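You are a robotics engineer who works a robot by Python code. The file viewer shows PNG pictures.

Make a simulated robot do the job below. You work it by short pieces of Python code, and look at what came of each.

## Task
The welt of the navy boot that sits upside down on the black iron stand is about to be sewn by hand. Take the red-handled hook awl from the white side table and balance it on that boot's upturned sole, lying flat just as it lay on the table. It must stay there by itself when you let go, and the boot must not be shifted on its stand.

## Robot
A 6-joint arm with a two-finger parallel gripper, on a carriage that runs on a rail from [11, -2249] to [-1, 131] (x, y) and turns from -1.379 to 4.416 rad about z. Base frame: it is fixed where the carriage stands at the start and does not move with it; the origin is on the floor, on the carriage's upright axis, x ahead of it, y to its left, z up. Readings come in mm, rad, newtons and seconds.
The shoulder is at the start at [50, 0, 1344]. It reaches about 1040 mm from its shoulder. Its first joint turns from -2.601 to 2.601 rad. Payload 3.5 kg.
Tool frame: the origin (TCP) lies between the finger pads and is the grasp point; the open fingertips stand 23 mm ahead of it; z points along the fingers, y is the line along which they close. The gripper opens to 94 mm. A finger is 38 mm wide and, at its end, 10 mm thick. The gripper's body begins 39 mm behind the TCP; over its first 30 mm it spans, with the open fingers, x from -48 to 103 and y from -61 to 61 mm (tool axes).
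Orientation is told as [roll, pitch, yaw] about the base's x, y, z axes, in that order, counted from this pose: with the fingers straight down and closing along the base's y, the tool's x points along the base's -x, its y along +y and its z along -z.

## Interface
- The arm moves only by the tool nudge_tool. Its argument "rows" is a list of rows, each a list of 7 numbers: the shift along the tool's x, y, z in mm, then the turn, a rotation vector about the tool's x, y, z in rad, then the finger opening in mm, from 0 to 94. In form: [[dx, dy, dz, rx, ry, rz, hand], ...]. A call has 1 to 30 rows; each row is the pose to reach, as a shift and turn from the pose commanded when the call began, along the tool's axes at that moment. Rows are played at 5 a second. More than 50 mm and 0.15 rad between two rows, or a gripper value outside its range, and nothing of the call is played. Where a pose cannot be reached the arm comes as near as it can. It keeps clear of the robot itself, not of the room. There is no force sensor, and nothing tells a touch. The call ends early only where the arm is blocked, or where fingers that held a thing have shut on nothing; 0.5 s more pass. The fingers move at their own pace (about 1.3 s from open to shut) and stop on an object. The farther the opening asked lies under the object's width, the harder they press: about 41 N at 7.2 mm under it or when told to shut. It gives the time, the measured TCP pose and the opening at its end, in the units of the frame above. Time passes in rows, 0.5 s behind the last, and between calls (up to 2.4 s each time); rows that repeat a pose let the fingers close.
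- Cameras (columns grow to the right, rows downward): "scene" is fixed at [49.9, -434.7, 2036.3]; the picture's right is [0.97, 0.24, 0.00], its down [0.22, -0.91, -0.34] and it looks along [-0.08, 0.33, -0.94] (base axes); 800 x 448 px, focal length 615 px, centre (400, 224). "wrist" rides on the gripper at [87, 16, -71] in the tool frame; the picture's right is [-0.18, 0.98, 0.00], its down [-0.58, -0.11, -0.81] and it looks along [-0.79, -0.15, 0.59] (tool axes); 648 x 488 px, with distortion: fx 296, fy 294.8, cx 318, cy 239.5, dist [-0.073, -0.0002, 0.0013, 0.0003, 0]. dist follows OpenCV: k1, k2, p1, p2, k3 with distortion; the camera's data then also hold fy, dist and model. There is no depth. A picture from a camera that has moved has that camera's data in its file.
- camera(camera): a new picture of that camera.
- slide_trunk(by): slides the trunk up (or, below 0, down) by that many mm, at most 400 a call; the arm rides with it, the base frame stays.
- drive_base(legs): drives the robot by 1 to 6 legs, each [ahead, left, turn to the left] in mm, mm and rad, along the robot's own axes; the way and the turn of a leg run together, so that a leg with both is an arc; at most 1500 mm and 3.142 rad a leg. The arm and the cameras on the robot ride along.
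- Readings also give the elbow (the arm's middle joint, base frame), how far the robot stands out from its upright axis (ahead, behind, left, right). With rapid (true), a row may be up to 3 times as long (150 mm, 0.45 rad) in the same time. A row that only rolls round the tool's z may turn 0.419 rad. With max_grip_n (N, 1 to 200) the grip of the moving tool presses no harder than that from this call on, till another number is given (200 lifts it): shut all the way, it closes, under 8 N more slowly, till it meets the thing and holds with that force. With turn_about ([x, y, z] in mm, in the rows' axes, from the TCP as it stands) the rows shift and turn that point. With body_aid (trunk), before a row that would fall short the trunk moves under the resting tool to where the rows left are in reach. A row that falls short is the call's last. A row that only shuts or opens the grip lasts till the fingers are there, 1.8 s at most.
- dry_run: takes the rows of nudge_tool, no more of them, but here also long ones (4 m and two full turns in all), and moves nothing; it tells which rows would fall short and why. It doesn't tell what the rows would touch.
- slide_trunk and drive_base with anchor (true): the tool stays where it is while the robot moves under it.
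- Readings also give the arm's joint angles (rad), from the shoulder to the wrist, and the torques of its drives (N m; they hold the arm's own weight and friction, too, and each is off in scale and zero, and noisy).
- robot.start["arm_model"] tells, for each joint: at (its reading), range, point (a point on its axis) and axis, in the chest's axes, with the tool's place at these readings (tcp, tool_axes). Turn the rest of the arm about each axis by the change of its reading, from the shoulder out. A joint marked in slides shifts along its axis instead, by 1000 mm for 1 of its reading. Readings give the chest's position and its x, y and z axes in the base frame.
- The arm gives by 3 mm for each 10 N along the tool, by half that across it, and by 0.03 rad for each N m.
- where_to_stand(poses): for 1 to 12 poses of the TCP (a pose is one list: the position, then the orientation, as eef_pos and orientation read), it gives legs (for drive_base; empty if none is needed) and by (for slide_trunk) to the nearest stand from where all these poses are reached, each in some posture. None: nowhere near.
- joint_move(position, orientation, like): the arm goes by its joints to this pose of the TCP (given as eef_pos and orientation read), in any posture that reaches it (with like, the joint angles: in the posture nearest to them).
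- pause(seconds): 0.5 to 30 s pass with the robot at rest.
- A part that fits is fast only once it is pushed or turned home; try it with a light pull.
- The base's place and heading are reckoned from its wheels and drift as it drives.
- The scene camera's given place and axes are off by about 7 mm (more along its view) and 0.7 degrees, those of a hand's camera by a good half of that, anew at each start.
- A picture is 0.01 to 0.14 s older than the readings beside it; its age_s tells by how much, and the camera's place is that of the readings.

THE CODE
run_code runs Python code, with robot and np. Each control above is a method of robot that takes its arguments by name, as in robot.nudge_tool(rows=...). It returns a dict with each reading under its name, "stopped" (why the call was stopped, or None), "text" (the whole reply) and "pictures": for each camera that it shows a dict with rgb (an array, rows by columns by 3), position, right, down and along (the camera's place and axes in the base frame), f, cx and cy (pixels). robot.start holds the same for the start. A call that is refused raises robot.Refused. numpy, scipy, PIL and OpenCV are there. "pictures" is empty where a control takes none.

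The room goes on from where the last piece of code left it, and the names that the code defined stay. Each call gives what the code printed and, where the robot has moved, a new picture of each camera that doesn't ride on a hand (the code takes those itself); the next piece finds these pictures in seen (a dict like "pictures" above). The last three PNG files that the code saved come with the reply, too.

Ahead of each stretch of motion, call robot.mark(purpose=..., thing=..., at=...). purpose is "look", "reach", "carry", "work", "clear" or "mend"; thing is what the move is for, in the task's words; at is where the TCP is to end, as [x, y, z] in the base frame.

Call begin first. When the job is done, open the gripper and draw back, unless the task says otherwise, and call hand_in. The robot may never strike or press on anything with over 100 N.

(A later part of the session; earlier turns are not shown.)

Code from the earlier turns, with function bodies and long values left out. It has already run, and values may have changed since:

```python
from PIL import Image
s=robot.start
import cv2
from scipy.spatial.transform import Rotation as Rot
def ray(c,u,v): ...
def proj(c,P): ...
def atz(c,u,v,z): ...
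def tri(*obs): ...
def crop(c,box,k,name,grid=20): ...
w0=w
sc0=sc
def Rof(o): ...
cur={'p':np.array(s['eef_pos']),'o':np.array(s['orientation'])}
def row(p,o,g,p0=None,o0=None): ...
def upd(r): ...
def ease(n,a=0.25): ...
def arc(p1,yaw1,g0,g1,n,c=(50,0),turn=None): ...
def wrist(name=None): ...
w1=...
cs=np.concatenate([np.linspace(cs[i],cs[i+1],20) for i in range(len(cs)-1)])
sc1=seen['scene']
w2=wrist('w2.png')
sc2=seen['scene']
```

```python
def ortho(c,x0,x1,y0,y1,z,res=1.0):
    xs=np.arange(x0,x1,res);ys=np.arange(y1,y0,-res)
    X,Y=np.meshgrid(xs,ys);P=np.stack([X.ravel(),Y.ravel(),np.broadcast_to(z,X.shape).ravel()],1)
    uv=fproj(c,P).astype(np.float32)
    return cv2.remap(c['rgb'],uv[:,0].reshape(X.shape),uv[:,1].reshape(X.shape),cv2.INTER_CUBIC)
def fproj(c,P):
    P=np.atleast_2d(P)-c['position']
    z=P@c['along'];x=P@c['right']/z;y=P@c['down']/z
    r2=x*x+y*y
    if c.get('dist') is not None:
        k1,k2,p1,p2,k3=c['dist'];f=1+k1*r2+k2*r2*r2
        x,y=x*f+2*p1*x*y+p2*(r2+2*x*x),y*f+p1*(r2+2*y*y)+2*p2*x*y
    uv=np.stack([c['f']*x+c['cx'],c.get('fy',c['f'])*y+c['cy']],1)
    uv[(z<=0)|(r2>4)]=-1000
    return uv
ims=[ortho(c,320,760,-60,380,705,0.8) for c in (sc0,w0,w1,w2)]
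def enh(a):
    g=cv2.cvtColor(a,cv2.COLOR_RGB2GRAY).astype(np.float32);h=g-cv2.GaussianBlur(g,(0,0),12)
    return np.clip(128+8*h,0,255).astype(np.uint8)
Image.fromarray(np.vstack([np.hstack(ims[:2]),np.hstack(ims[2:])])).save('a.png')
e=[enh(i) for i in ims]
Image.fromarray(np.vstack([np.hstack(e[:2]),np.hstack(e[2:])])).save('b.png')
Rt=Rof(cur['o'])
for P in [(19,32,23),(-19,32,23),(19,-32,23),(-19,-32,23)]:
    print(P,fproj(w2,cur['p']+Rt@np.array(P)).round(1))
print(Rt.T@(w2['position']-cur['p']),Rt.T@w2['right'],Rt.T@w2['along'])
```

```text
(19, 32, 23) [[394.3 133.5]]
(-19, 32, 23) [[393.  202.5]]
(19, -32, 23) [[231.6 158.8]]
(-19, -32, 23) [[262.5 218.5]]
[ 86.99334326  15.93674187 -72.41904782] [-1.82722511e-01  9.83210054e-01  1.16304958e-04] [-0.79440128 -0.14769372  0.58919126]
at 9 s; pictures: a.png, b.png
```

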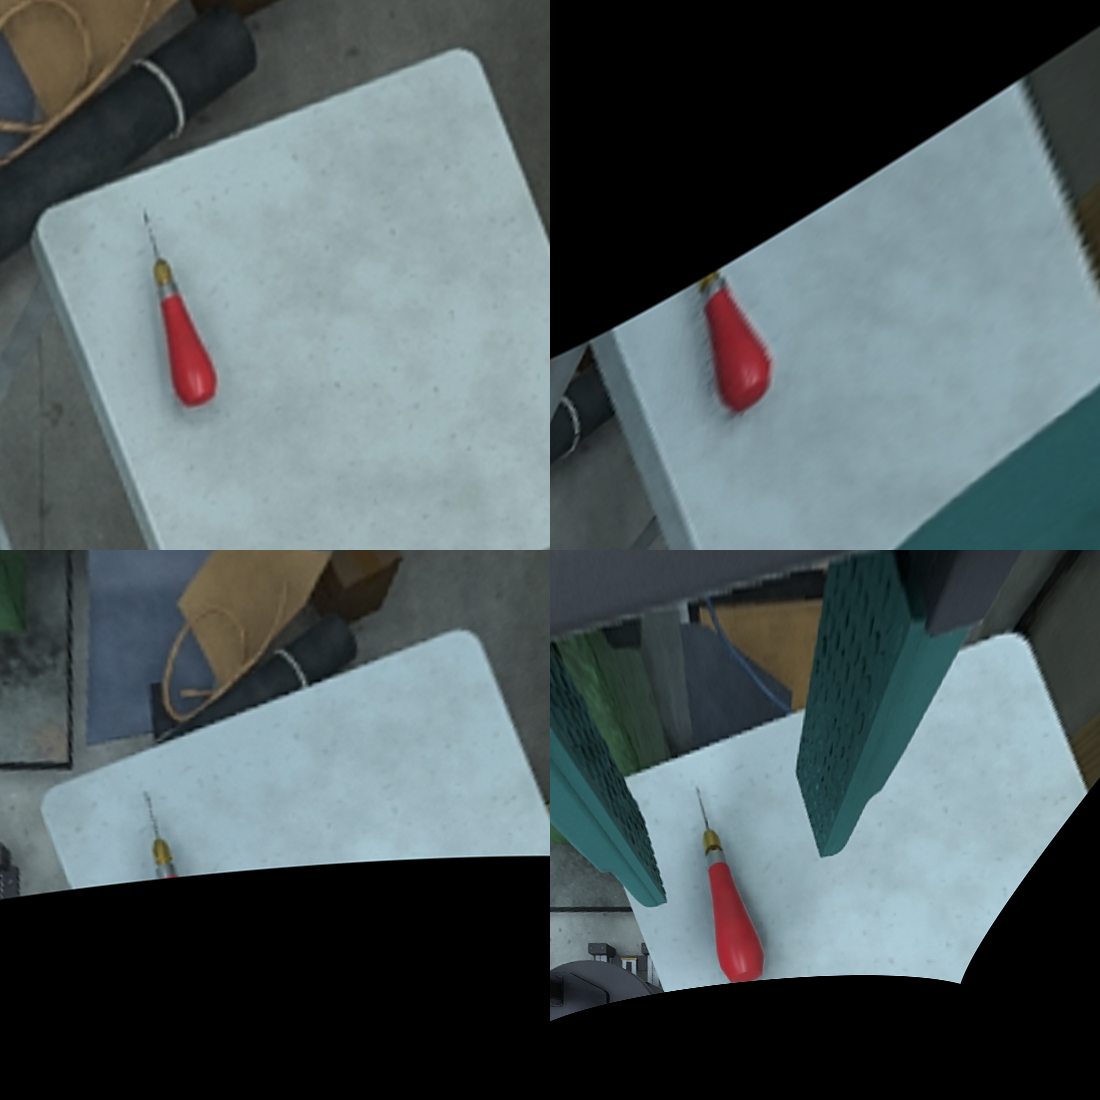

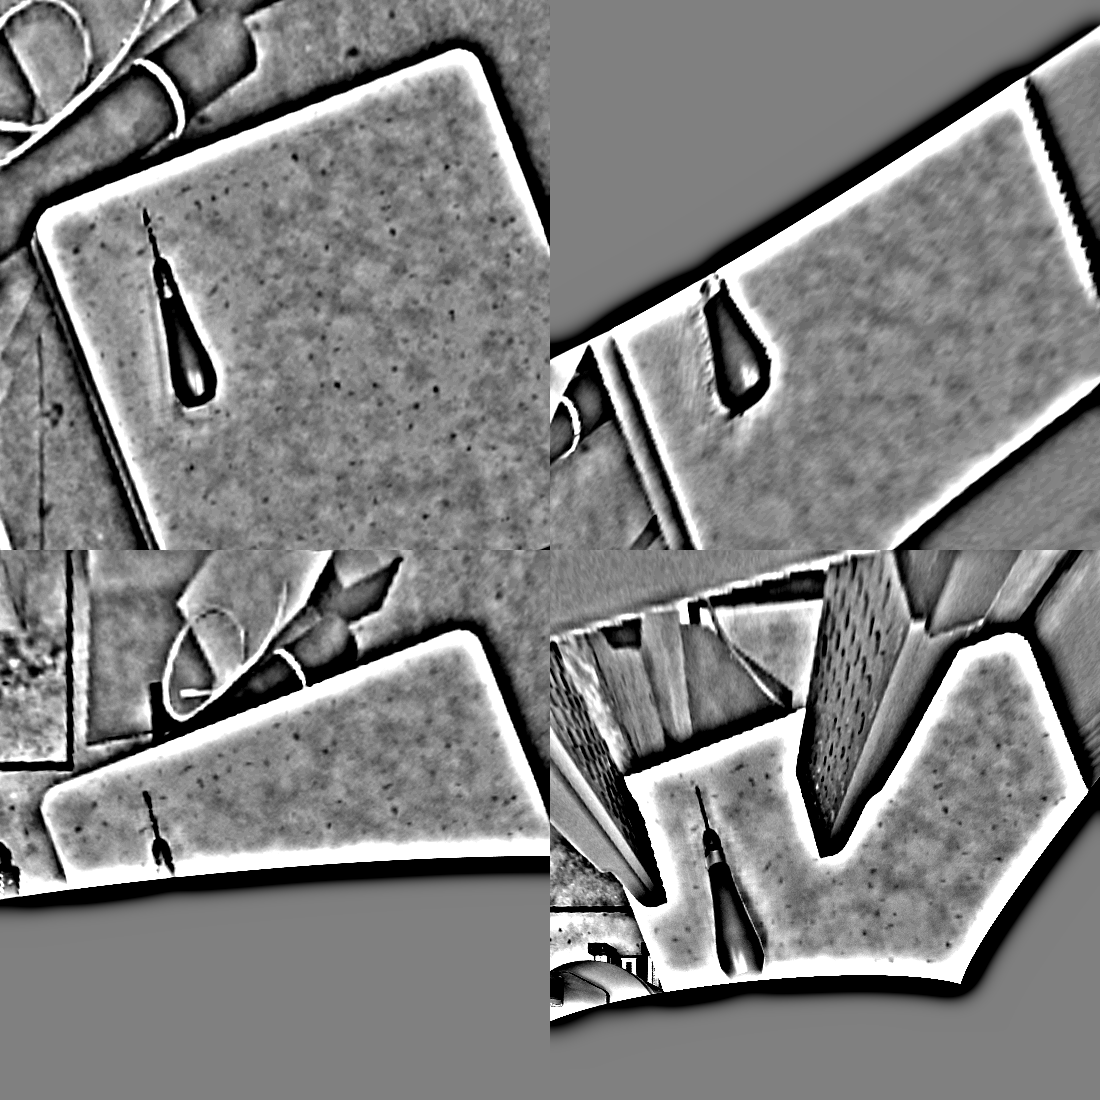

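```python
def hp(a,s=8):
    g=cv2.cvtColor(a,cv2.COLOR_RGB2GRAY).astype(np.float32);return cv2.GaussianBlur(g,(0,0),1.0)-cv2.GaussianBlur(g,(0,0),s)
def match_plane(ca,cb,box,z,res,half=22,srch=40,step=22,th=0.55):
    A0=ortho(ca,*box,z,res);B0=ortho(cb,*box,z,res);A=hp(A0);B=hp(B0)
    va=cv2.erode((A0.sum(2)>0).astype(np.uint8),np.ones((21,21)));vb=cv2.erode((B0.sum(2)>0).astype(np.uint8),np.ones((21,21)))
    A=np.clip(A,-8,8)*va;B=np.clip(B,-8,8)*vb
    out=[];H,W=A.shape
    for i in range(half,H-half,step):
        for j in range(half,W-half,step):
            if not va[i-half:i+half+1,j-half:j+half+1].all(): continue
            if A0[i-half:i+half+1,j-half:j+half+1].reshape(-1,3).std(0).max()>12: continue
            T=A[i-half:i+half+1,j-half:j+half+1]
            i0=max(0,i-half-srch);j0=max(0,j-half-srch)
            S=B[i0:i+half+srch+1,j0:j+half+srch+1]
            M=cv2.matchTemplate(S,T,cv2.TM_CCOEFF_NORMED)
            a,b=np.unravel_index(M.argmax(),M.shape)
            if M[a,b]<th or a in(0,M.shape[0]-1) or b in(0,M.shape[1]-1): continue
            da=.5*(M[a-1,b]-M[a+1,b])/(M[a-1,b]-2*M[a,b]+M[a+1,b]);db=.5*(M[a,b-1]-M[a,b+1])/(M[a,b-1]-2*M[a,b]+M[a,b+1])
            ii=i0+a+half+da;jj=j0+b+half+db
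            Pa=np.array([box[0]+j*res,box[3]-i*res,z]);Pb=np.array([box[0]+jj*res,box[3]-ii*res,z])
            out.append((fproj(ca,Pa)[0],fproj(cb,Pb)[0],Pa,Pb-Pa,M[a,b]))
    return out
cams={'sc0':sc0,'w0':w0,'w1':w1,'w2':w2,'sc1':sc1,'sc2':sc2}
MM={}
for a,b in (('sc0','w1'),('sc0','w2'),('w1','w2'),('sc0','w0')):
    m=match_plane(cams[a],cams[b],(320,860,-160,380),705,1.0);MM[a,b,'T']=m
    print(a,b,len(m));print(np.array([[*q[2][:2],*q[3][:2],q[4]] for q in m]).round(2)[::max(1,len(m)//12)])
for a,b,box in (('sc2','w0',(100,1100,-500,400)),('sc2','w1',(-900,100,100,1000)),('sc2','w2',(-900,100,100,1000)),('w1','w2',(-900,300,100,1000))):
    m=match_plane(cams[a],cams[b],box,0,3.0,half=18,srch=20,step=15);MM[a,b,'F']=m
    print(a,b,'floor',len(m));print(np.array([[*q[2][:2],*q[3][:2],q[4]] for q in m]).round(2)[::max(1,len(m)//12)])
```

```text
sc0 w1 64
[[ 6.500e+02  3.580e+02  4.300e+00 -2.302e+01  6.900e-01]
 [ 6.280e+02  2.920e+02  1.140e+00 -2.401e+01  9.600e-01]
 [ 5.840e+02  2.700e+02  1.500e+00 -2.397e+01  9.500e-01]
 [ 6.940e+02  2.700e+02  1.120e+00 -2.329e+01  9.700e-01]
 [ 5.620e+02  2.480e+02  1.320e+00 -2.330e+01  9.200e-01]
 [ 6.720e+02  2.480e+02  1.200e+00 -2.291e+01  9.300e-01]
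 [ 5.180e+02  2.260e+02  1.540e+00 -2.288e+01  8.500e-01]
 [ 6.280e+02  2.260e+02  1.210e+00 -2.294e+01  9.200e-01]
 [ 7.820e+02  2.260e+02 -1.233e+01  9.600e+00  7.800e-01]
 [ 4.960e+02  2.040e+02  1.920e+00 -2.291e+01  9.100e-01]
 [ 6.060e+02  2.040e+02  1.580e+00 -2.287e+01  9.300e-01]
 [ 7.160e+02  2.040e+02  1.300e+00 -2.287e+01  9.600e-01]
 [ 6.060e+02  1.820e+02  1.380e+00 -2.133e+01  6.600e-01]]
sc0 w2 59
[[ 4.960e+02  3.580e+02  2.196e+01 -2.440e+01  5.700e-01]
 [ 7.600e+02  2.920e+02 -1.237e+01 -5.180e+00  5.900e-01]
 [ 7.600e+02  2.700e+02 -1.474e+01  1.418e+01  8.500e-01]
 [ 4.740e+02  2.260e+02  3.090e+00 -2.260e+01  9.000e-01]
 [ 7.160e+02  2.260e+02 -1.000e-01 -2.458e+01  9.000e-01]
 [ 5.840e+02  2.040e+02  5.640e+00 -2.377e+01  5.600e-01]
 [ 6.720e+02  2.040e+02  1.730e+00 -2.235e+01  9.100e-01]
 [ 6.280e+02  1.820e+02  2.250e+00 -2.207e+01  9.500e-01]
 [ 4.960e+02  1.600e+02  1.850e+00 -2.201e+01  6.000e-01]
 [ 6.720e+02  1.600e+02  1.810e+00 -2.155e+01  7.300e-01]
 [ 5.840e+02  1.380e+02  3.060e+00 -2.150e+01  9.200e-01]
 [ 5.180e+02  1.160e+02  2.570e+00 -2.063e+01  7.100e-01]
 [ 6.060e+02  1.160e+02  2.900e+00 -2.121e+01  9.400e-01]
 [ 5.400e+02  9.400e+01  2.980e+00 -1.997e+01  6.100e-01]
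 [ 3.640e+02  6.000e+00 -1.380e+00 -6.000e+00  9.500e-01]]
w1 w2 39
[[ 7.820e+02  3.580e+02  4.630e+00 -3.428e+01  8.500e-01]
 [ 6.500e+02  3.360e+02  2.750e+00 -3.680e+00  7.000e-01]
 [ 8.040e+02  3.360e+02  8.000e+00  2.146e+01  8.700e-01]
 [ 8.040e+02  3.140e+02  7.940e+00  3.821e+01  6.900e-01]
 [ 7.820e+02  2.920e+02  1.070e+00 -1.170e+00  5.800e-01]
 [ 6.720e+02  2.700e+02  3.900e-01 -9.700e-01  8.800e-01]
 [ 6.940e+02  2.480e+02 -5.400e-01 -8.200e-01  9.500e-01]
 [ 6.500e+02  2.260e+02  1.040e+00 -6.700e-01  7.900e-01]
 [ 4.740e+02  2.040e+02  1.190e+00  4.200e-01  9.300e-01]
 [ 6.720e+02  2.040e+02  3.400e-01 -1.700e-01  9.300e-01]
 [ 4.080e+02  1.820e+02  3.885e+01  1.512e+01  6.300e-01]
 [ 4.740e+02  1.820e+02  1.110e+00  1.080e+00  6.600e-01]
 [ 6.720e+02  1.820e+02  3.000e-01  1.900e-01  9.300e-01]]
sc0 w0 140
[[ 7.160e+02  3.580e+02  6.190e+00 -3.904e+01  6.900e-01]
 [ 6.060e+02  2.260e+02 -7.340e+00 -9.280e+00  6.100e-01]
 [ 6.720e+02  2.040e+02 -9.180e+00 -9.220e+00  7.400e-01]
 [ 4.960e+02  1.600e+02  6.000e+00 -1.829e+01  5.700e-01]
 [ 7.380e+02  1.600e+02 -1.051e+01 -1.070e+01  9.000e-01]
 [ 7.160e+02  1.380e+02 -9.390e+00 -1.007e+01  8.300e-01]
 [ 6.940e+02  1.160e+02 -9.190e+00 -1.011e+01  8.100e-01]
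 [ 6.940e+02  9.400e+01 -8.900e+00 -1.023e+01  8.000e-01]
 [ 5.180e+02  5.000e+01 -5.810e+00 -8.420e+00  7.600e-01]
 [ 5.620e+02  2.800e+01 -7.260e+00 -8.670e+00  8.000e-01]
 [ 5.840e+02  6.000e+00 -7.960e+00 -8.840e+00  8.300e-01]
 [ 4.740e+02 -3.800e+01 -7.910e+00 -8.440e+00  8.700e-01]
 [ 6.500e+02 -6.000e+01  3.370e+01 -2.092e+01  6.500e-01]]
sc2 w0 floor 33
[[ 4.240e+02  1.210e+02  5.133e+01 -5.703e+01  6.000e-01]
 [ 5.590e+02  7.600e+01  2.078e+01  2.039e+01  7.800e-01]
 [ 4.690e+02 -1.400e+01  2.052e+01  2.295e+01  7.600e-01]
 [ 1.009e+03 -1.400e+01 -1.336e+01 -1.613e+01  6.100e-01]
 [ 6.490e+02 -5.900e+01 -1.182e+01 -5.370e+00  5.900e-01]
 [ 9.190e+02 -5.900e+01 -1.284e+01 -1.499e+01  9.000e-01]
 [ 1.009e+03 -5.900e+01 -1.352e+01 -1.557e+01  8.900e-01]
 [ 6.490e+02 -1.040e+02 -1.127e+01 -1.433e+01  9.300e-01]
 [ 7.390e+02 -1.040e+02 -1.177e+01 -1.410e+01  9.300e-01]
 [ 8.290e+02 -1.040e+02 -1.261e+01 -1.379e+01  9.600e-01]
 [ 9.190e+02 -1.040e+02 -1.286e+01 -1.479e+01  9.300e-01]
 [ 1.009e+03 -1.040e+02 -1.352e+01 -1.619e+01  8.600e-01]
 [ 6.040e+02 -1.490e+02 -1.100e+01 -1.392e+01  9.300e-01]
 [ 6.940e+02 -1.490e+02 -1.165e+01 -1.425e+01  9.700e-01]
 [ 7.840e+02 -1.490e+02 -1.194e+01 -1.441e+01  9.500e-01]
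 [ 5.140e+02 -1.940e+02 -1.021e+01 -1.386e+01  8.900e-01]
 [ 6.040e+02 -1.940e+02 -1.090e+01 -1.432e+01  9.300e-01]]
sc2 w1 floor 64
[[-8.460e+02  9.460e+02  1.862e+01 -2.465e+01  6.100e-01]
 [-6.660e+02  9.010e+02  5.390e+00 -4.381e+01  8.800e-01]
 [-7.110e+02  8.560e+02  4.870e+00 -4.223e+01  9.300e-01]
 [-7.560e+02  8.110e+02  4.720e+00 -4.131e+01  9.400e-01]
 [-8.010e+02  7.660e+02  3.790e+00 -4.138e+01  9.600e-01]
 [-8.010e+02  7.210e+02  3.690e+00 -4.040e+01  9.600e-01]
 [-5.760e+02  7.210e+02 -3.615e+01  2.164e+01  5.900e-01]
 [-6.210e+02  6.760e+02  2.500e+00 -4.036e+01  9.300e-01]
 [-6.210e+02  6.310e+02  1.960e+00 -3.972e+01  9.400e-01]
 [-6.210e+02  5.860e+02  1.950e+00 -3.874e+01  9.200e-01]
 [-6.210e+02  5.410e+02  1.480e+00 -3.816e+01  9.400e-01]
 [-6.660e+02  4.960e+02  1.050e+00 -3.842e+01  9.600e-01]
 [-6.210e+02  4.510e+02  4.900e-01 -3.788e+01  9.700e-01]]
sc2 w2 floor 64
[[-8.460e+02  9.460e+02  7.840e+00 -1.501e+01  5.900e-01]
 [-6.660e+02  9.010e+02  3.650e+00 -3.435e+01  8.500e-01]
 [-7.110e+02  8.560e+02  2.890e+00 -3.384e+01  9.400e-01]
 [-7.560e+02  8.110e+02  2.470e+00 -3.367e+01  9.500e-01]
 [-7.560e+02  7.660e+02  1.950e+00 -3.406e+01  9.200e-01]
 [-7.560e+02  7.210e+02  1.070e+00 -3.273e+01  9.300e-01]
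 [-8.010e+02  6.760e+02 -3.900e-01 -3.191e+01  9.600e-01]
 [-8.010e+02  6.310e+02 -9.200e-01 -3.111e+01  9.400e-01]
 [-8.010e+02  5.860e+02 -1.440e+00 -3.080e+01  9.300e-01]
 [-8.010e+02  5.410e+02 -1.130e+00 -2.976e+01  8.200e-01]
 [-5.760e+02  5.410e+02 -1.760e+00 -3.101e+01  6.000e-01]
 [-6.210e+02  4.960e+02 -1.240e+00 -3.143e+01  9.600e-01]
 [-5.760e+02  4.510e+02 -8.900e-01 -3.144e+01  8.000e-01]]
w1 w2 floor 134
[[-3.060e+02  9.460e+02  9.180e+00 -2.510e+00  7.400e-01]
 [-5.760e+02  8.560e+02 -1.390e+00  5.990e+00  8.900e-01]
 [-3.960e+02  8.110e+02 -1.477e+01  1.709e+01  8.700e-01]
 [-8.010e+02  7.210e+02 -2.930e+00  7.850e+00  9.800e-01]
 [-7.560e+02  6.760e+02 -2.580e+00  7.610e+00  9.600e-01]
 [-7.560e+02  6.310e+02 -2.620e+00  7.650e+00  9.700e-01]
 [-8.010e+02  5.860e+02 -3.190e+00  7.550e+00  9.700e-01]
 [-2.160e+02  5.860e+02 -9.990e+00  1.359e+01  9.200e-01]
 [-3.060e+02  5.410e+02 -1.213e+01  1.166e+01  9.500e-01]
 [-5.760e+02  4.960e+02 -2.070e+00  6.780e+00  9.600e-01]
 [-5.760e+02  4.060e+02 -2.270e+00  5.980e+00  9.800e-01]
 [-8.100e+01  4.060e+02 -1.520e+00  5.770e+00  8.800e-01]
 [-3.510e+02  3.160e+02 -1.990e+00  5.770e+00  8.400e-01]]
at 9 s; pictures: none, as the robot has not moved
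```

```python
np.set_printoptions(suppress=True,linewidth=160)
from scipy.optimize import least_squares
def adj(c,x):
    B=np.stack([c['right'],c['down'],c['along']],1)
    U,_,Vt=np.linalg.svd(B);B=U@Vt
    B2=B@Rot.from_rotvec(x[3:6]).as_matrix()
    d=dict(c);d['position']=c['position']+B@x[:3];d['right'],d['down'],d['along']=B2.T
    return d
def rays(c,uv):
    uv=np.asarray(uv,float).reshape(-1,2);fy=c.get('fy',c['f'])
    if c.get('dist') is not None:
        K=np.array([[c['f'],0,c['cx']],[0,fy,c['cy']],[0,0,1.]])
        xy=cv2.undistortPointsIter(uv[:,None,:].copy(),K,np.array(c['dist'],float),None,None,(3,30,1e-9))[:,0]
    else: xy=(uv-[c['cx'],c['cy']])/c['f']
    d=c['along']+xy[:,:1]*c['right']+xy[:,1:]*c['down']
    return d/np.linalg.norm(d,axis=1,keepdims=True)
def onz(c,uv,z):
    d=rays(c,uv);return c['position']+d*((z-c['position'][2])/d[:,2:])
OBS=[]
for (a,b,pl),m in MM.items():
    m=[q for q in m if q[4]>0.8]
    med=np.median([q[3] for q in m],0)
    m=[q for q in m if np.linalg.norm(q[3]-med)<(4 if pl=='T' else 5)]
    OBS.append((a,b,pl,np.array([q[0] for q in m]),np.array([q[1] for q in m])));print(a,b,pl,len(m))
def build(x,wn):
    C={}
    for k,c in cams.items():
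        if k.startswith('sc'): C[k]=adj(c,x[:6])
        elif k in wn:
            i=wn.index(k);C[k]=adj(adj(c,x[6:12]),x[13+6*i:19+6*i])
    return C
def resid(x,wn):
    C=build(x,wn);r=[]
    for a,b,pl,ua,ub in OBS:
        P=onz(C[a],ua,x[12] if pl=='T' else 0)
        r.append(((fproj(C[b],P)-ub)/0.4).ravel())
    r.append(x[:6]/[5,5,9,.008,.008,.008]);r.append(x[6:12]/[3,3,5,.005,.005,.005])
    for i in range(len(wn)): r.append(x[13+6*i:19+6*i]/[.5,.5,.5,.0012,.0012,.0012])
    return np.concatenate(r)
wn=['w0','w1','w2'];x0=np.zeros(13+18);x0[12]=705
S=least_squares(resid,x0,args=(wn,),x_scale=np.r_[np.tile([1,1,1,.001,.001,.001],2),1,np.tile([1,1,1,.001,.001,.001],3)],loss='soft_l1',f_scale=2)
sd=np.sqrt(np.diag(np.linalg.inv(S.jac.T@S.jac)))
print(S.x[:13].round(4),sd[:13].round(4),S.x[13:].reshape(-1,6).round(4),np.sqrt(np.mean(S.fun**2)),sep='\n')
X=S.x;C=build(X,wn)
print('tip',tri((C['w1'],334.2,48.3),(C['w2'],347.5,213),(C['sc0'],626.7,200.5)),'chuck',tri((C['w1'],331,22.7),(C['w2'],344,185),(C['sc0'],630,216.5)))
```

```text
sc0 w1 T 46
sc0 w2 T 30
w1 w2 T 15
sc0 w0 T 47
sc2 w0 F 21
sc2 w1 F 56
sc2 w2 F 53
w1 w2 F 95
[  0.4447  -4.1354  -3.7106  -0.0109  -0.0005   0.0027  -0.899    1.5742   7.484   -0.0061  -0.0027  -0.0012 702.0779]
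[1.9403 1.4181 3.3568 0.001  0.0016 0.0038 1.032  1.8614 1.7953 0.001  0.0033 0.0025 1.7343]
[[-0.0525 -0.0173  0.0662 -0.0012  0.0007  0.0003]
 [-0.2512 -0.3717 -0.3535 -0.0005 -0.001   0.0009]
 [ 0.2821  0.4463  0.3466  0.0014  0.0001 -0.0013]]
0.43119092455803554
tip (array([437.8, 197.8, 703.8]), [0.5, 0.2, 0.6]) chuck (array([448.2, 157.4, 710.8]), [0.7, 0.4, 0.3])
at 9 s; pictures: none, as the robot has not moved
```

```python
# nominal tool pose from a wrist picture's given camera pose
B_t=np.stack([Rt.T@w2['right'],Rt.T@w2['down'],Rt.T@w2['along']],1)
lst=[]
for w_,p_,o_ in ((w0,s['eef_pos'],s['orientation']),(w1,[472.0,82.9,1172.8],[-0.002,0.001,1.854]),(w2,[473.4,83,806.5],[-0.002,-0.001,1.853])):
    R_=Rof(o_);print(R_.T@(w_['position']-p_),(R_.T@w_['along']).round(4),(R_.T@w_['right']).round(4))
for P in [(19,32,23),(-19,32,23),(19,-32,23),(-19,-32,23)]:
    print(P,fproj(C['w2'],cur['p']+[0,0,.7]+Rt@np.array(P)).round(1))
crop(w2,(190,140,270,240),10,'a.png',10);crop(w2,(390,110,470,220),10,'b.png',10)
a=Image.open('a.png');b=Image.open('b.png');im=Image.new('RGB',(1600,1100));im.paste(a,(0,0));im.paste(b,(800,0));im.save('c.png')
crop(w0,(160,140,240,240),10,'a.png',10);crop(w0,(420,100,500,210),10,'b.png',10)
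a=Image.open('a.png');b=Image.open('b.png');im=Image.new('RGB',(1600,1100));im.paste(a,(0,0));im.paste(b,(800,0));im.save('d.png')
import os;os.remove('a.png');os.remove('b.png')
```

```text
[ 86.31635685  16.38498365 -71.28365066] [-0.7926 -0.1478  0.5916] [-0.1821  0.9833  0.0018]
[ 86.18979679  15.6482968  -72.44528789] [-0.7936 -0.1467  0.5905] [-0.1811  0.9835  0.001 ]
[ 86.99334326  15.93674187 -72.41904782] [-0.7944 -0.1477  0.5892] [-0.1827  0.9832  0.0001]
(19, 32, 23) [[403.3 119.5]]
(-19, 32, 23) [[400.  195.7]]
(19, -32, 23) [[227.9 147.4]]
(-19, -32, 23) [[261.4 212.7]]
at 9 s; pictures: c.png, d.png
```

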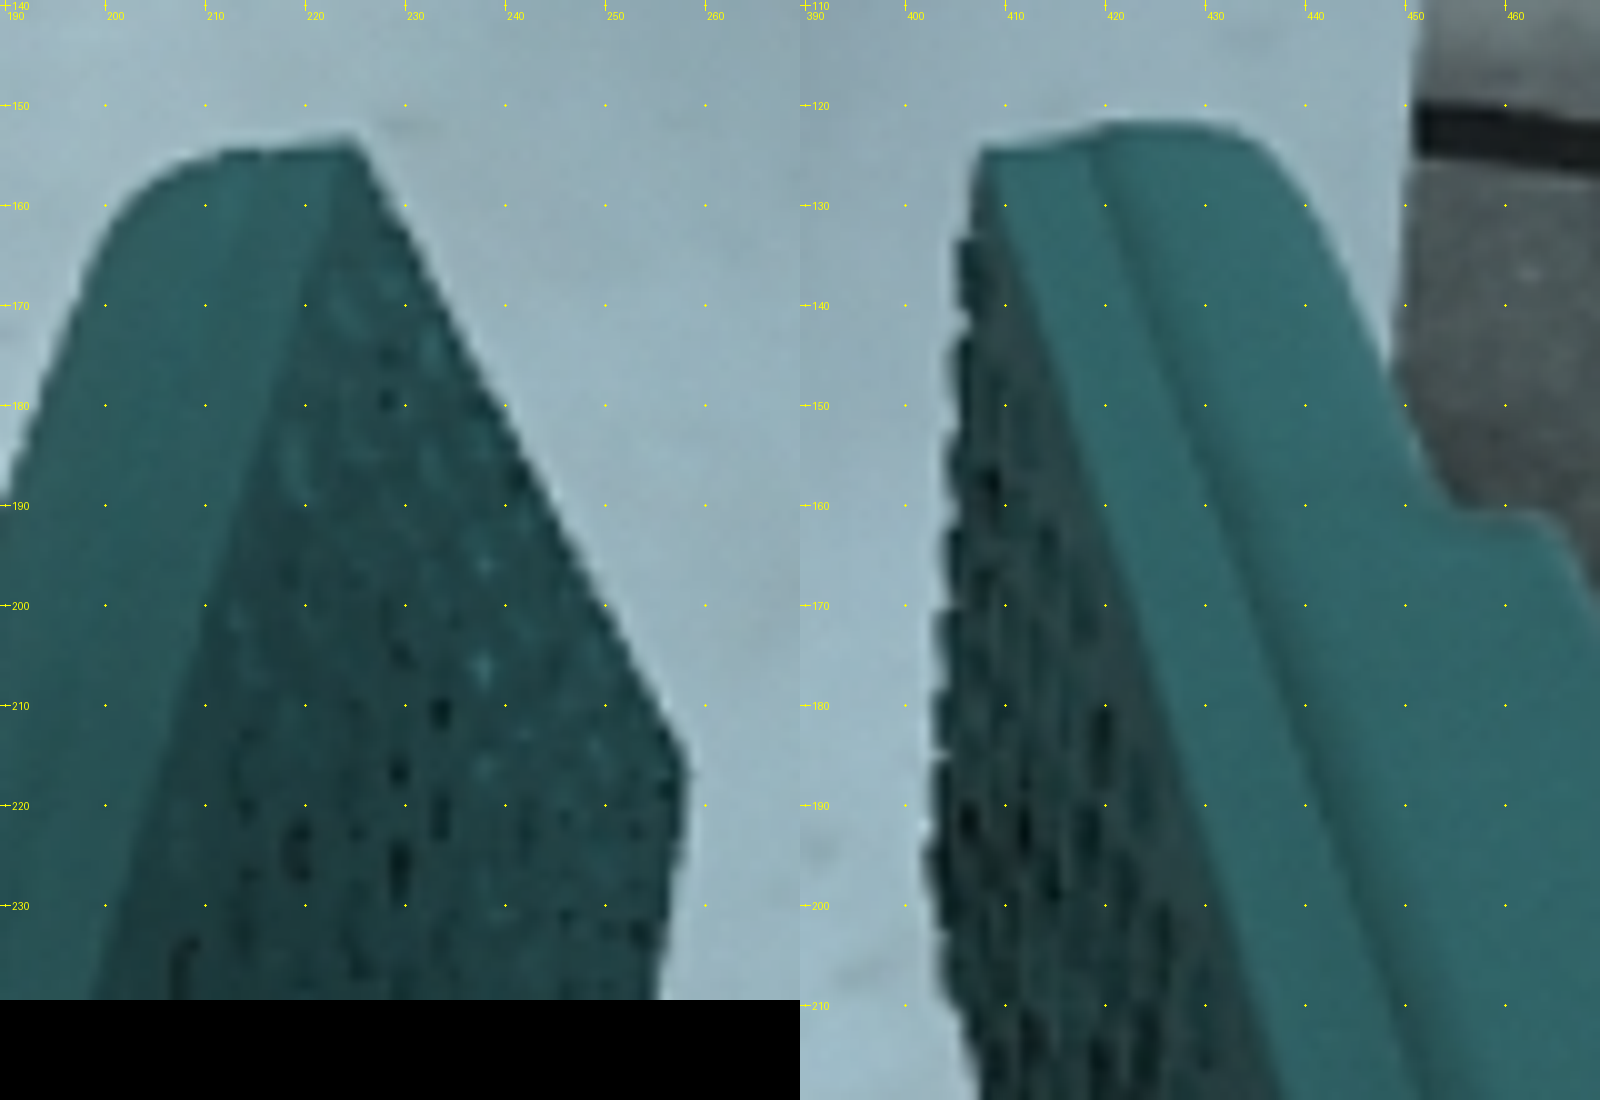

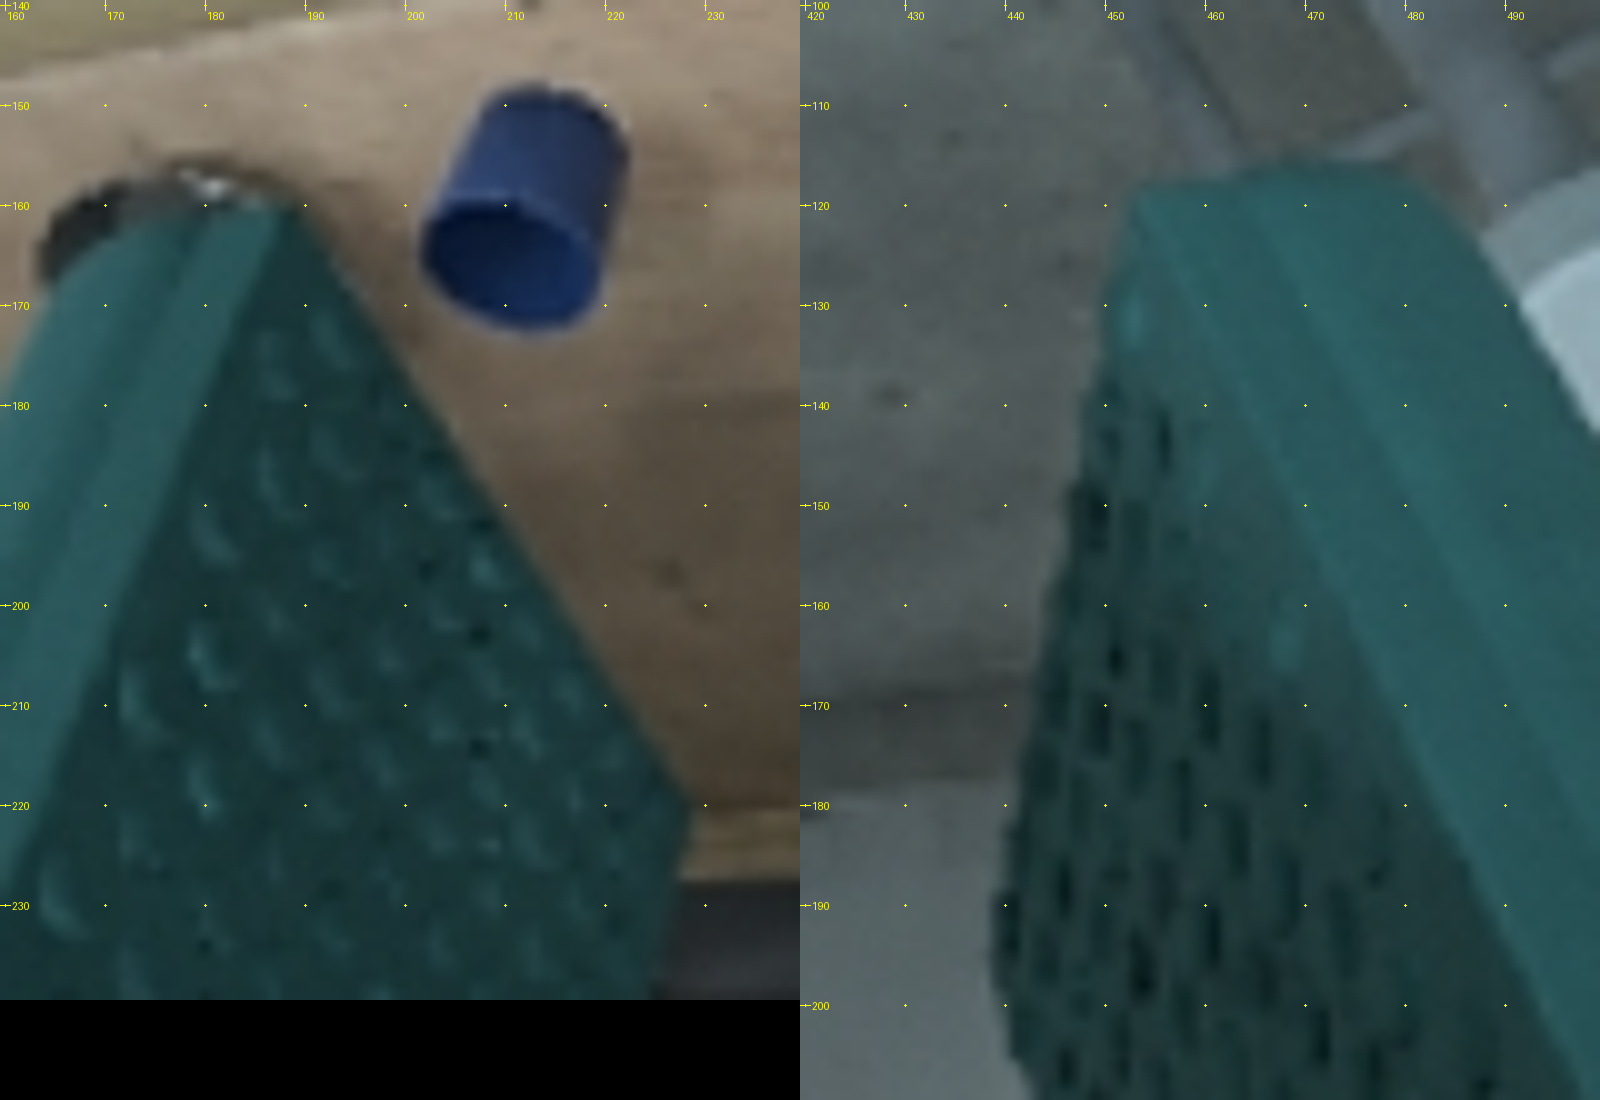

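```python
al=np.array([-0.7935,-0.1474,0.5904]);al/=np.linalg.norm(al);ri=np.array([-0.182,0.9833,0.001]);ri-=al*(ri@al);ri/=np.linalg.norm(ri)
wt=dict(w0);wt.update(position=np.array([86.6,16.0,-71.5]),right=ri,down=np.cross(al,ri),along=al)
FP=np.array([(19,-32,23),(19,32,23),(-19,-32,23),(-19,32,23),(19,-47,23),(19,47,23),(-19,-47,23),(-19,47,23)],float)
FU=np.array([(225.3,153),(407.3,124),(258.5,215),(403,198),(189,159.5),(452.8,118),(228.8,219.5),(439,194.5)])
def resid2(x,wn):
    e=x[-3:];P=FP+np.sign(FP)*e
    return np.r_[resid(x[:-3],wn),((fproj(adj(wt,x[6:12]),P)-FU)/1.5).ravel(),e/0.7]
def solve(wn,xi=None):
    x0=np.zeros(13+6*len(wn)+3);x0[:13]=X[:13]
    S=least_squares(resid2,x0,args=(wn,),x_scale=np.r_[np.tile([1,1,1,.001,.001,.001],2),1,np.tile([1,1,1,.001,.001,.001],len(wn)),1,1,1],loss='soft_l1',f_scale=2)
    sd=np.sqrt(np.diag(np.linalg.inv(S.jac.T@S.jac)))
    print(S.x[:13].round(4),sd[:13].round(4),S.x[13:-3].reshape(-1,6).round(4),S.x[-3:],np.sqrt(np.mean(S.fun**2)),S.fun[-19:].round(1),sep='\n')
    return S.x
X=solve(wn);C=build(X,wn)
tip=tri((C['w1'],334.2,48.3),(C['w2'],347.5,213),(C['sc0'],626.7,200.5));ch=tri((C['w1'],331,22.7),(C['w2'],344,185),(C['sc0'],630,216.5))
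print(tip,ch)
def redmask(c):
    a=c['rgb'].astype(float);return (a[...,0]-0.5*(a[...,1]+a[...,2]))
def contour(c,box,th=35):
    k=6;m=redmask(c)[box[1]:box[3],box[0]:box[2]].astype(np.float32)
    m=cv2.resize(m,None,fx=k,fy=k,interpolation=cv2.INTER_CUBIC)
    cs,_=cv2.findContours((m>th).astype(np.uint8),cv2.RETR_EXTERNAL,cv2.CHAIN_APPROX_NONE)
    q=max(cs,key=len)[:,0].astype(float)
    return (q+.5)/k-.5+box[:2]
CT={'w2':contour(w2,(270,0,390,170))[::12],'sc0':contour(sc0,(620,228,660,275))[::6],'w0':contour(w0,(590,95,641,130))[::6]}
CT['w2']=CT['w2'][CT['w2'][:,1]>1]
knots=np.array([0,.06,.13,.22,.32,.45,.6,.8,1.0])
def sdf_ray(c,uv,B,ax,L,rad):
    d=rays(c,uv);o=c['position'];t0=(B+ax*L/2-o)@d.T
    T=t0[:,None]+np.linspace(-70,70,561)[None]
    P=o+d[:,None]*T[...,None]-B
    sA=P@ax;rr=np.linalg.norm(P-sA[...,None]*ax,axis=2)
    f=np.maximum(rr-np.interp(sA/L,knots,rad),np.maximum(-sA,sA-L))
    return f.min(1)
def axv(y,p): return np.array([np.cos(y)*np.cos(p),np.sin(y)*np.cos(p),np.sin(p)])
def ra(x):
    B=x[:3];ax=axv(x[3],x[4]);r=[]
    for k,q in CT.items(): r.append(sdf_ray(C[k],q,B,ax,x[5],x[6:])/(0.3 if k=='w2' else 1.2))
    for P in (tip[0],ch[0]): r.append(np.cross(P-B,ax)/1.0)
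    return np.concatenate(r)
A=least_squares(ra,np.r_[480,45,718,1.855,-0.1,85,[12,14,16,16,15,13,10,7.5,6.5]],x_scale=np.r_[1,1,1,.01,.01,1,np.ones(9)],loss='soft_l1',diff_step=1e-4)
print(A.x.round(3),np.sqrt(np.mean(A.fun**2)))
```

```text
[  0.8803  -3.5893  -1.8138  -0.0109  -0.0007   0.0024  -0.9053   0.4074   8.5434  -0.0062  -0.0022  -0.0013 700.7589]
[1.656  1.2995 1.7741 0.0009 0.0012 0.0021 0.3032 0.6092 1.1706 0.001  0.002  0.0015 1.0905]
[[ 0.0059 -0.0759  0.1018 -0.0011  0.0007  0.0002]
 [-0.2918 -0.3854 -0.3669 -0.0004 -0.0009  0.0009]
 [ 0.341   0.5879  0.2112  0.0013  0.0002 -0.0013]]
[-0.53890043  0.90735222 -0.21488742]
0.43232971659668695
[ 0.  -0.3  0.   0.1  0.2  0.5  0.1  0.2  0.1 -0.3 -0.2  0.1  0.1 -0.  -0.4 -0.2 -0.8  1.3 -0.3]
(array([437.6, 197.8, 702.5]), [0.5, 0.2, 0.6]) (array([448. , 157.5, 709.5]), [0.7, 0.4, 0.3])
[477.297  42.104 720.999   1.82   -0.105  84.549  11.637  13.469  15.603  15.847  15.095  13.152  11.262   8.839   7.578] 0.44874328003750963
at 9 s; pictures: none, as the robot has not moved
```

```python
def line(p1,o1,g0,g1,n):
    p0=cur['p'];o0=np.array([0,0,cur['o'][2]])
    return [[float(x) for x in row(p0+(np.array(p1)-p0)*t,o0+(np.array(o1)-o0)*t,g0+(g1-g0)*t,o0=o0)] for t in ease(n,0.4)]
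robot.mark(purpose='reach',thing='red-handled hook awl',at=[472,63,732])
upd(robot.nudge_tool(rows=line([472,63,cur['p'][2]],[0,0,1.82],64,54,3)))
w3=wrist('w3.png');cams['w3']=w3
for a in ('sc0','w1','w2'):
    m=[q for q in match_plane(C[a],adj(w3,X[6:12]),(320,860,-160,380),X[12],1.0,srch=8) if q[4]>.85 and np.linalg.norm(q[3])<3]
    print(a,len(m));OBS.append((a,'w3','T',np.array([q[0] for q in m]),np.array([q[1] for q in m])))
for a in ('sc2','w1'):
    m=[q for q in match_plane(C[a],adj(w3,X[6:12]),(-900,100,100,1000),0,3.0,half=18,srch=6,step=15) if q[4]>.85 and np.linalg.norm(q[3])<8]
    print(a,len(m));OBS.append((a,'w3','F',np.array([q[0] for q in m]),np.array([q[1] for q in m])))
wn=['w0','w1','w2','w3'];X=solve(wn);C=build(X,wn)
crop(w3,(265,10,385,240),5,'a.png',10)
```

```text
{'stopped': None, 'time': 10.1, 'eef_pos': [470.9, 64.5, 807.8], 'orientation': [-0.001, 0.003, 1.82], 'finger_gap': 54.1, 'joint angles': [-0.154, 0.0, 0.019, 0.007, -0.002, -1.567, -1.667], 'chest position': [-0.3, -0.4, 978.6], 'robot x, y, heading': [-0.2, -0.3, 0.001]}
sc0 32
w1 14
w2 28
sc2 45
w1 80
[  0.2162  -3.7901  -2.3218  -0.0108  -0.0003   0.0027  -0.87     0.45     8.2336  -0.0066  -0.0024  -0.0017 700.6612]
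[1.6172 1.212  1.7437 0.0008 0.0011 0.0021 0.2934 0.5944 1.1392 0.0008 0.002  0.0014 1.0287]
[[ 0.0054 -0.1568  0.1761 -0.0009  0.0007  0.0007]
 [-0.5112 -0.2425 -0.175  -0.0003 -0.0009  0.0013]
 [ 0.0277  0.5772  0.66    0.0015  0.0002 -0.0007]
 [ 0.5128 -0.0206 -0.7568 -0.0005 -0.0001 -0.0015]]
[-0.49630803  0.99584448 -0.25798032]
0.4330783833336953
[-0.  -0.3  0.1  0.1  0.1  0.4  0.1  0.2  0.1 -0.4 -0.2  0.1  0.1 -0.1 -0.5 -0.2 -0.7  1.4 -0.4]
at 10 s; pictures: scene, w3.png, a.png
```

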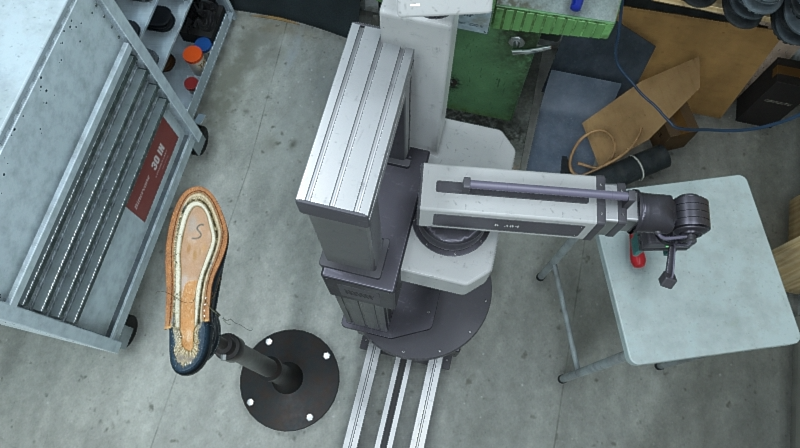

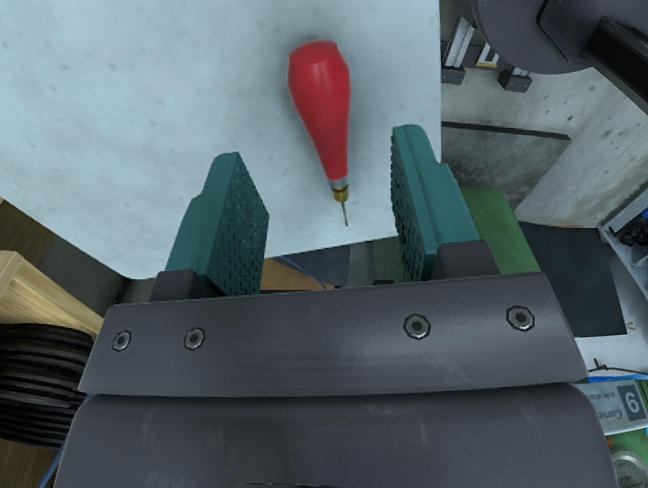

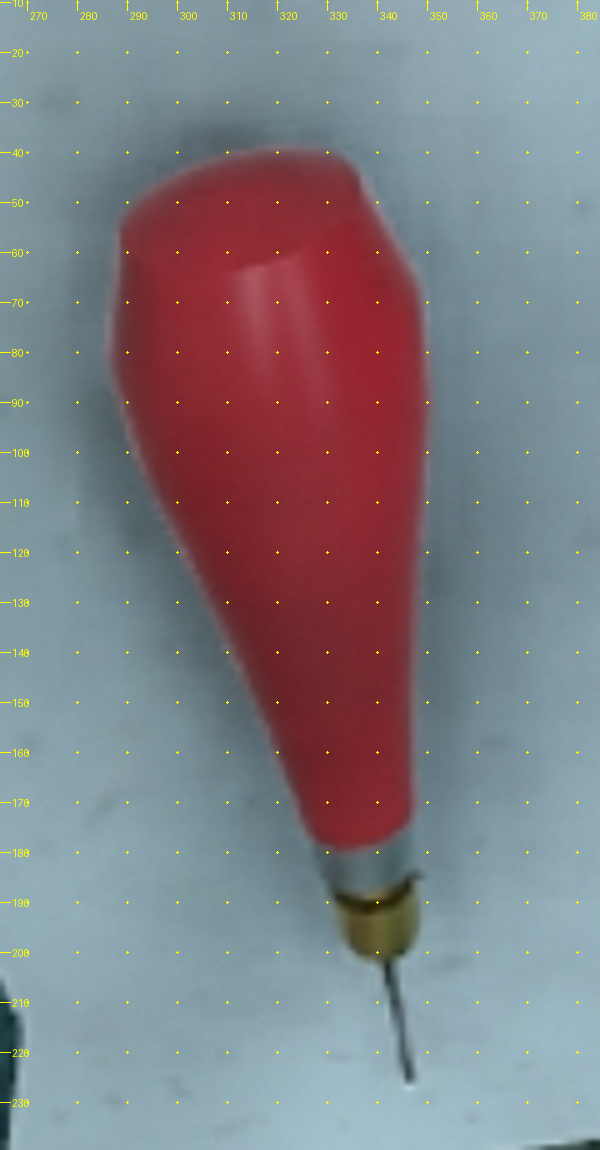

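```python
CT['w3']=contour(w3,(270,25,380,190))[::12]
tip=tri((C['w1'],334.2,48.3),(C['w2'],347.5,213),(C['w3'],346.6,226.2),(C['sc0'],626.7,200.5));ch=tri((C['w1'],331,22.7),(C['w2'],344,185),(C['w3'],342,201.5),(C['sc0'],630,216.5))
print(tip,ch)
A=least_squares(ra,A.x,x_scale=np.r_[1,1,1,.01,.01,1,np.ones(9)],loss='soft_l1',diff_step=1e-4)
print(A.x.round(3),np.sqrt(np.mean(A.fun**2)))
def ra2(x): return np.r_[ra(x),(np.min(x[2]+np.sin(x[4])*knots*x[5]-x[6:]*np.cos(x[4]))-X[12])/0.1]
A2=least_squares(ra2,A.x,x_scale=np.r_[1,1,1,.01,.01,1,np.ones(9)],diff_step=1e-4)
print(A2.x.round(3),np.sqrt(np.mean(A2.fun**2)))
Rt=Rof(cur['o'])
for a in (A,A2): print(Rt.T@(a.x[:3]+16*axv(*a.x[3:5])-cur['p']))
print(Rt.T@(tip[0]-cur['p']))
```

```text
(array([437.9, 198.2, 702.2]), [0.6, 0.3, 0.2, 0.6]) (array([448.2, 157.8, 709.3]), [0.7, 0.3, 0.2, 0.3])
[477.569  42.246 720.701   1.82   -0.103  84.723  11.556  13.446  15.604  15.883  15.129  13.183  11.278   8.858   7.589] 0.40073250587693243
[477.595  42.594 718.839   1.82   -0.087  84.788  11.625  13.521  15.739  15.983  15.536  13.26   11.383   8.901   7.573] 0.555806967291086
[ 7.03007718 -0.89368621 88.7688407 ]
[ 6.66991154 -0.98897293 90.37257162]
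[-138.0249366    -0.88895171  105.18734069]
at 10 s; pictures: none, as the robot has not moved
```

```python
robot.mark(purpose='reach',thing='red-handled hook awl',at=[472,64,733])
upd(robot.slide_trunk(by=-74))
w4=wrist('w4.png');cams['w4']=w4
for a in ('sc0','w2','w3'):
    m=[q for q in match_plane(C[a],adj(w4,X[6:12]),(320,860,-160,380),X[12],1.0,half=18,srch=8,step=14) if q[4]>.85 and np.linalg.norm(q[3])<5]
    print(a,len(m),np.mean([q[3] for q in m],0));OBS.append((a,'w4','T',np.array([q[0] for q in m]),np.array([q[1] for q in m])))
wn=['w0','w1','w2','w3','w4'];X=solve(wn);C=build(X,wn)
crop(w4,(240,100,420,310),5,'a.png',10)
```

```text
{'stopped': None, 'time': 11.5, 'eef_pos': [470.7, 64.1, 732.1], 'orientation': [-0.001, 0.003, 1.82], 'finger_gap': 54.1, 'joint angles': [-0.154, 0.0, 0.019, 0.007, -0.003, -1.569, -1.669], 'chest position': [-1.1, 0.9, 904.9], 'robot x, y, heading': [-0.2, -0.3, 0.001]}
sc0 24 [-0.49215815 -1.73196387  0.        ]
w2 27 [-0.37772796 -1.75057955  0.        ]
w3 33 [-0.228167   -1.88410908  0.        ]
[ -0.3429  -4.1559  -2.9743  -0.0109   0.0001   0.0032  -0.8525   0.6794   7.7453  -0.0066  -0.0027  -0.0015 700.7061]
[1.6126 1.2027 1.7309 0.0008 0.0011 0.0021 0.291  0.604  1.134  0.0008 0.0019 0.0014 1.0262]
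[[-0.0478 -0.2481  0.2629 -0.0011  0.0005  0.0007]
 [-0.7087 -0.2281 -0.0937 -0.0003 -0.0011  0.0014]
 [-0.2574  0.4362  0.974   0.0015  0.0001 -0.0005]
 [ 0.1215 -0.2729 -0.4029 -0.0006 -0.0002 -0.0014]
 [ 1.0539  0.5976 -0.6439  0.0002  0.0005 -0.0003]]
[-0.44627547  1.12321741 -0.41977087]
0.5383756260921612
[-0.  -0.3  0.1  0.1  0.1  0.4  0.1  0.1  0.2 -0.4 -0.3  0.1  0.2 -0.1 -0.5 -0.2 -0.6  1.6 -0.6]
at 12 s; pictures: scene, w4.png, a.png
```

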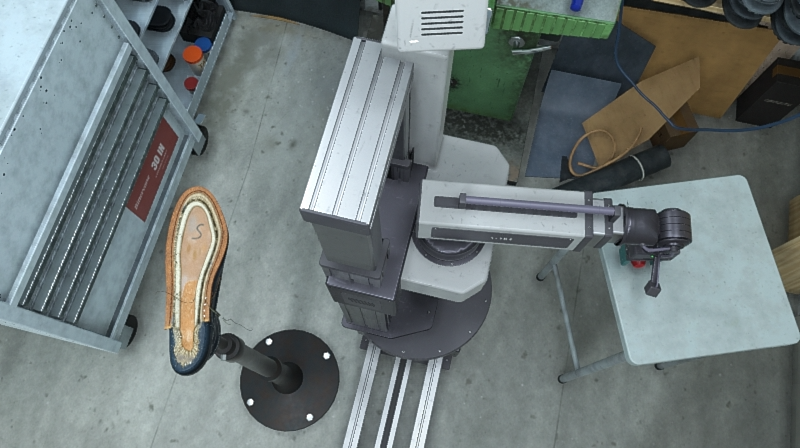

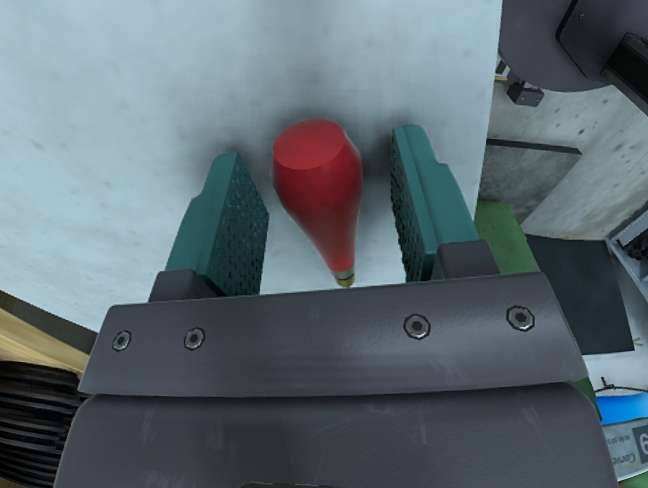

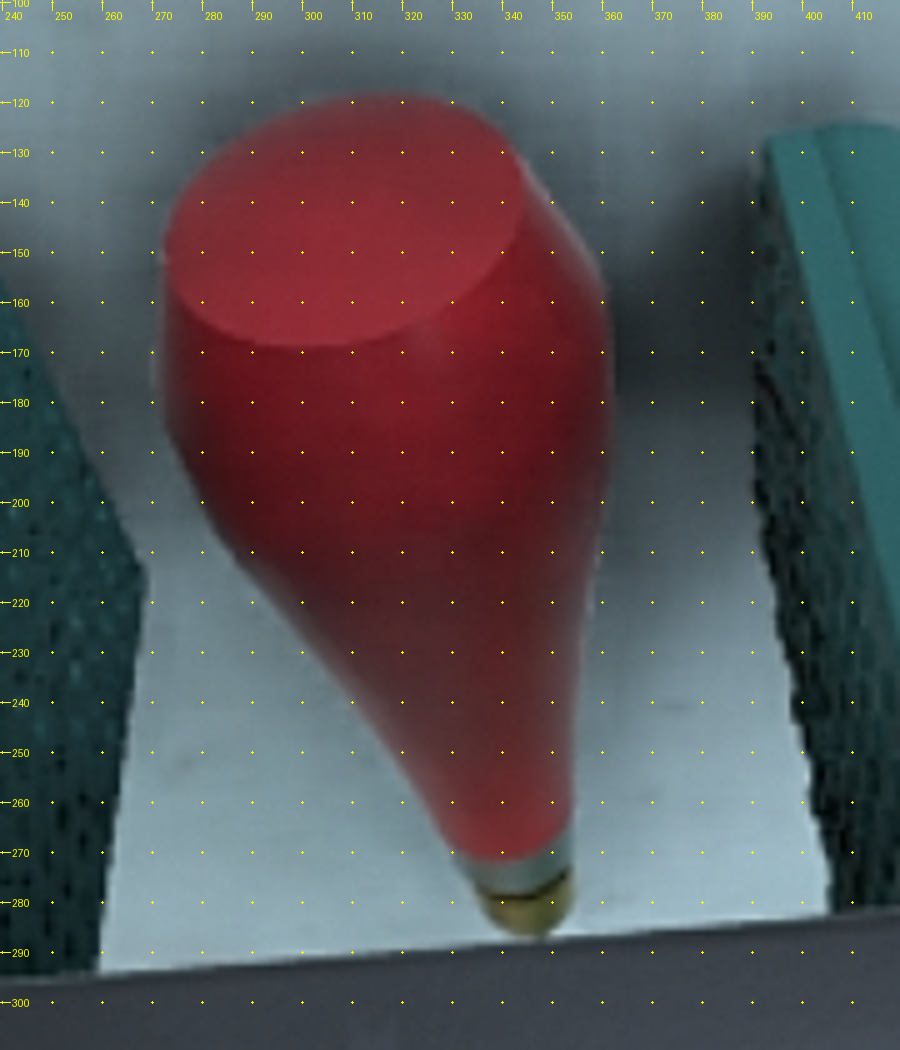

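```python
def redmask(c):
    a=c['rgb'].astype(float);return 300*(a[...,0]-0.5*(a[...,1]+a[...,2]))/(a.sum(2)+30)
CT['w4']=contour(w4,(255,105,375,280),th=12)[::12]
CT['w3']=contour(w3,(270,25,380,190),th=20)[::12]
q=contour(w2,(270,0,390,165),th=20)[::12];CT['w2']=q[q[:,1]>1]
def ra(x):
    B=x[:3];ax=axv(x[3],x[4]);r=[]
    for k,q in CT.items(): r.append(sdf_ray(C[k],q,B,ax,x[5],x[6:])/(0.3 if k in('w2','w3','w4') else 1.2))
    for P in (tip[0],ch[0]): r.append(np.cross(P-B,ax)/1.0)
    return np.concatenate(r)
A=least_squares(ra,A.x,x_scale=np.r_[1,1,1,.01,.01,1,np.ones(9)],loss='soft_l1',diff_step=1e-4)
print(A.x.round(3),np.sqrt(np.mean(A.fun**2)))
def toolpose(c):
    t=adj(wt,X[6:12]);Bt=np.stack([t['right'],t['down'],t['along']],1);Bw=np.stack([c['right'],c['down'],c['along']],1)
    R=Bw@Bt.T;return c['position']-R@t['position'],R
p,R=toolpose(C['w4']);print(p,R.T@(A.x[:3]+16*axv(*A.x[3:5])-p),R.T@axv(*A.x[3:5]))
```

```text
[477.78   42.703 717.556   1.818  -0.084  85.865  11.929  13.76   16.17   16.505  15.711  13.727  11.727   9.386   8.013] 1.3952773847356075
[471.1196701   63.65225114 733.77105864] [ 5.90052577 -1.32478616 17.59278285] [-0.99692112 -0.00040195  0.07840988]
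at 12 s; pictures: none, as the robot has not moved
```

```python
robot.mark(purpose='reach',thing='red-handled hook awl',at=[472,64,733])
upd(robot.nudge_tool(rows=[[0,-1.2,0,0,0,0,42],[0,-1.2,0,0,0,0,0]],max_grip_n=30))
w5=wrist('w5.png')
crop(w5,(240,100,420,310),5,'a.png',10)
```

```text
{'stopped': None, 'time': 13.5, 'eef_pos': [473.8, 64.6, 732.5], 'orientation': [-0.001, 0.003, 1.82], 'finger_gap': 31.5, 'joint angles': [-0.154, 0.0, 0.021, 0.007, -0.003, -1.569, -1.667], 'chest position': [-1.1, 0.9, 904.9], 'robot x, y, heading': [-0.2, -0.3, 0.001]}
at 14 s; pictures: scene, w5.png, a.png
```

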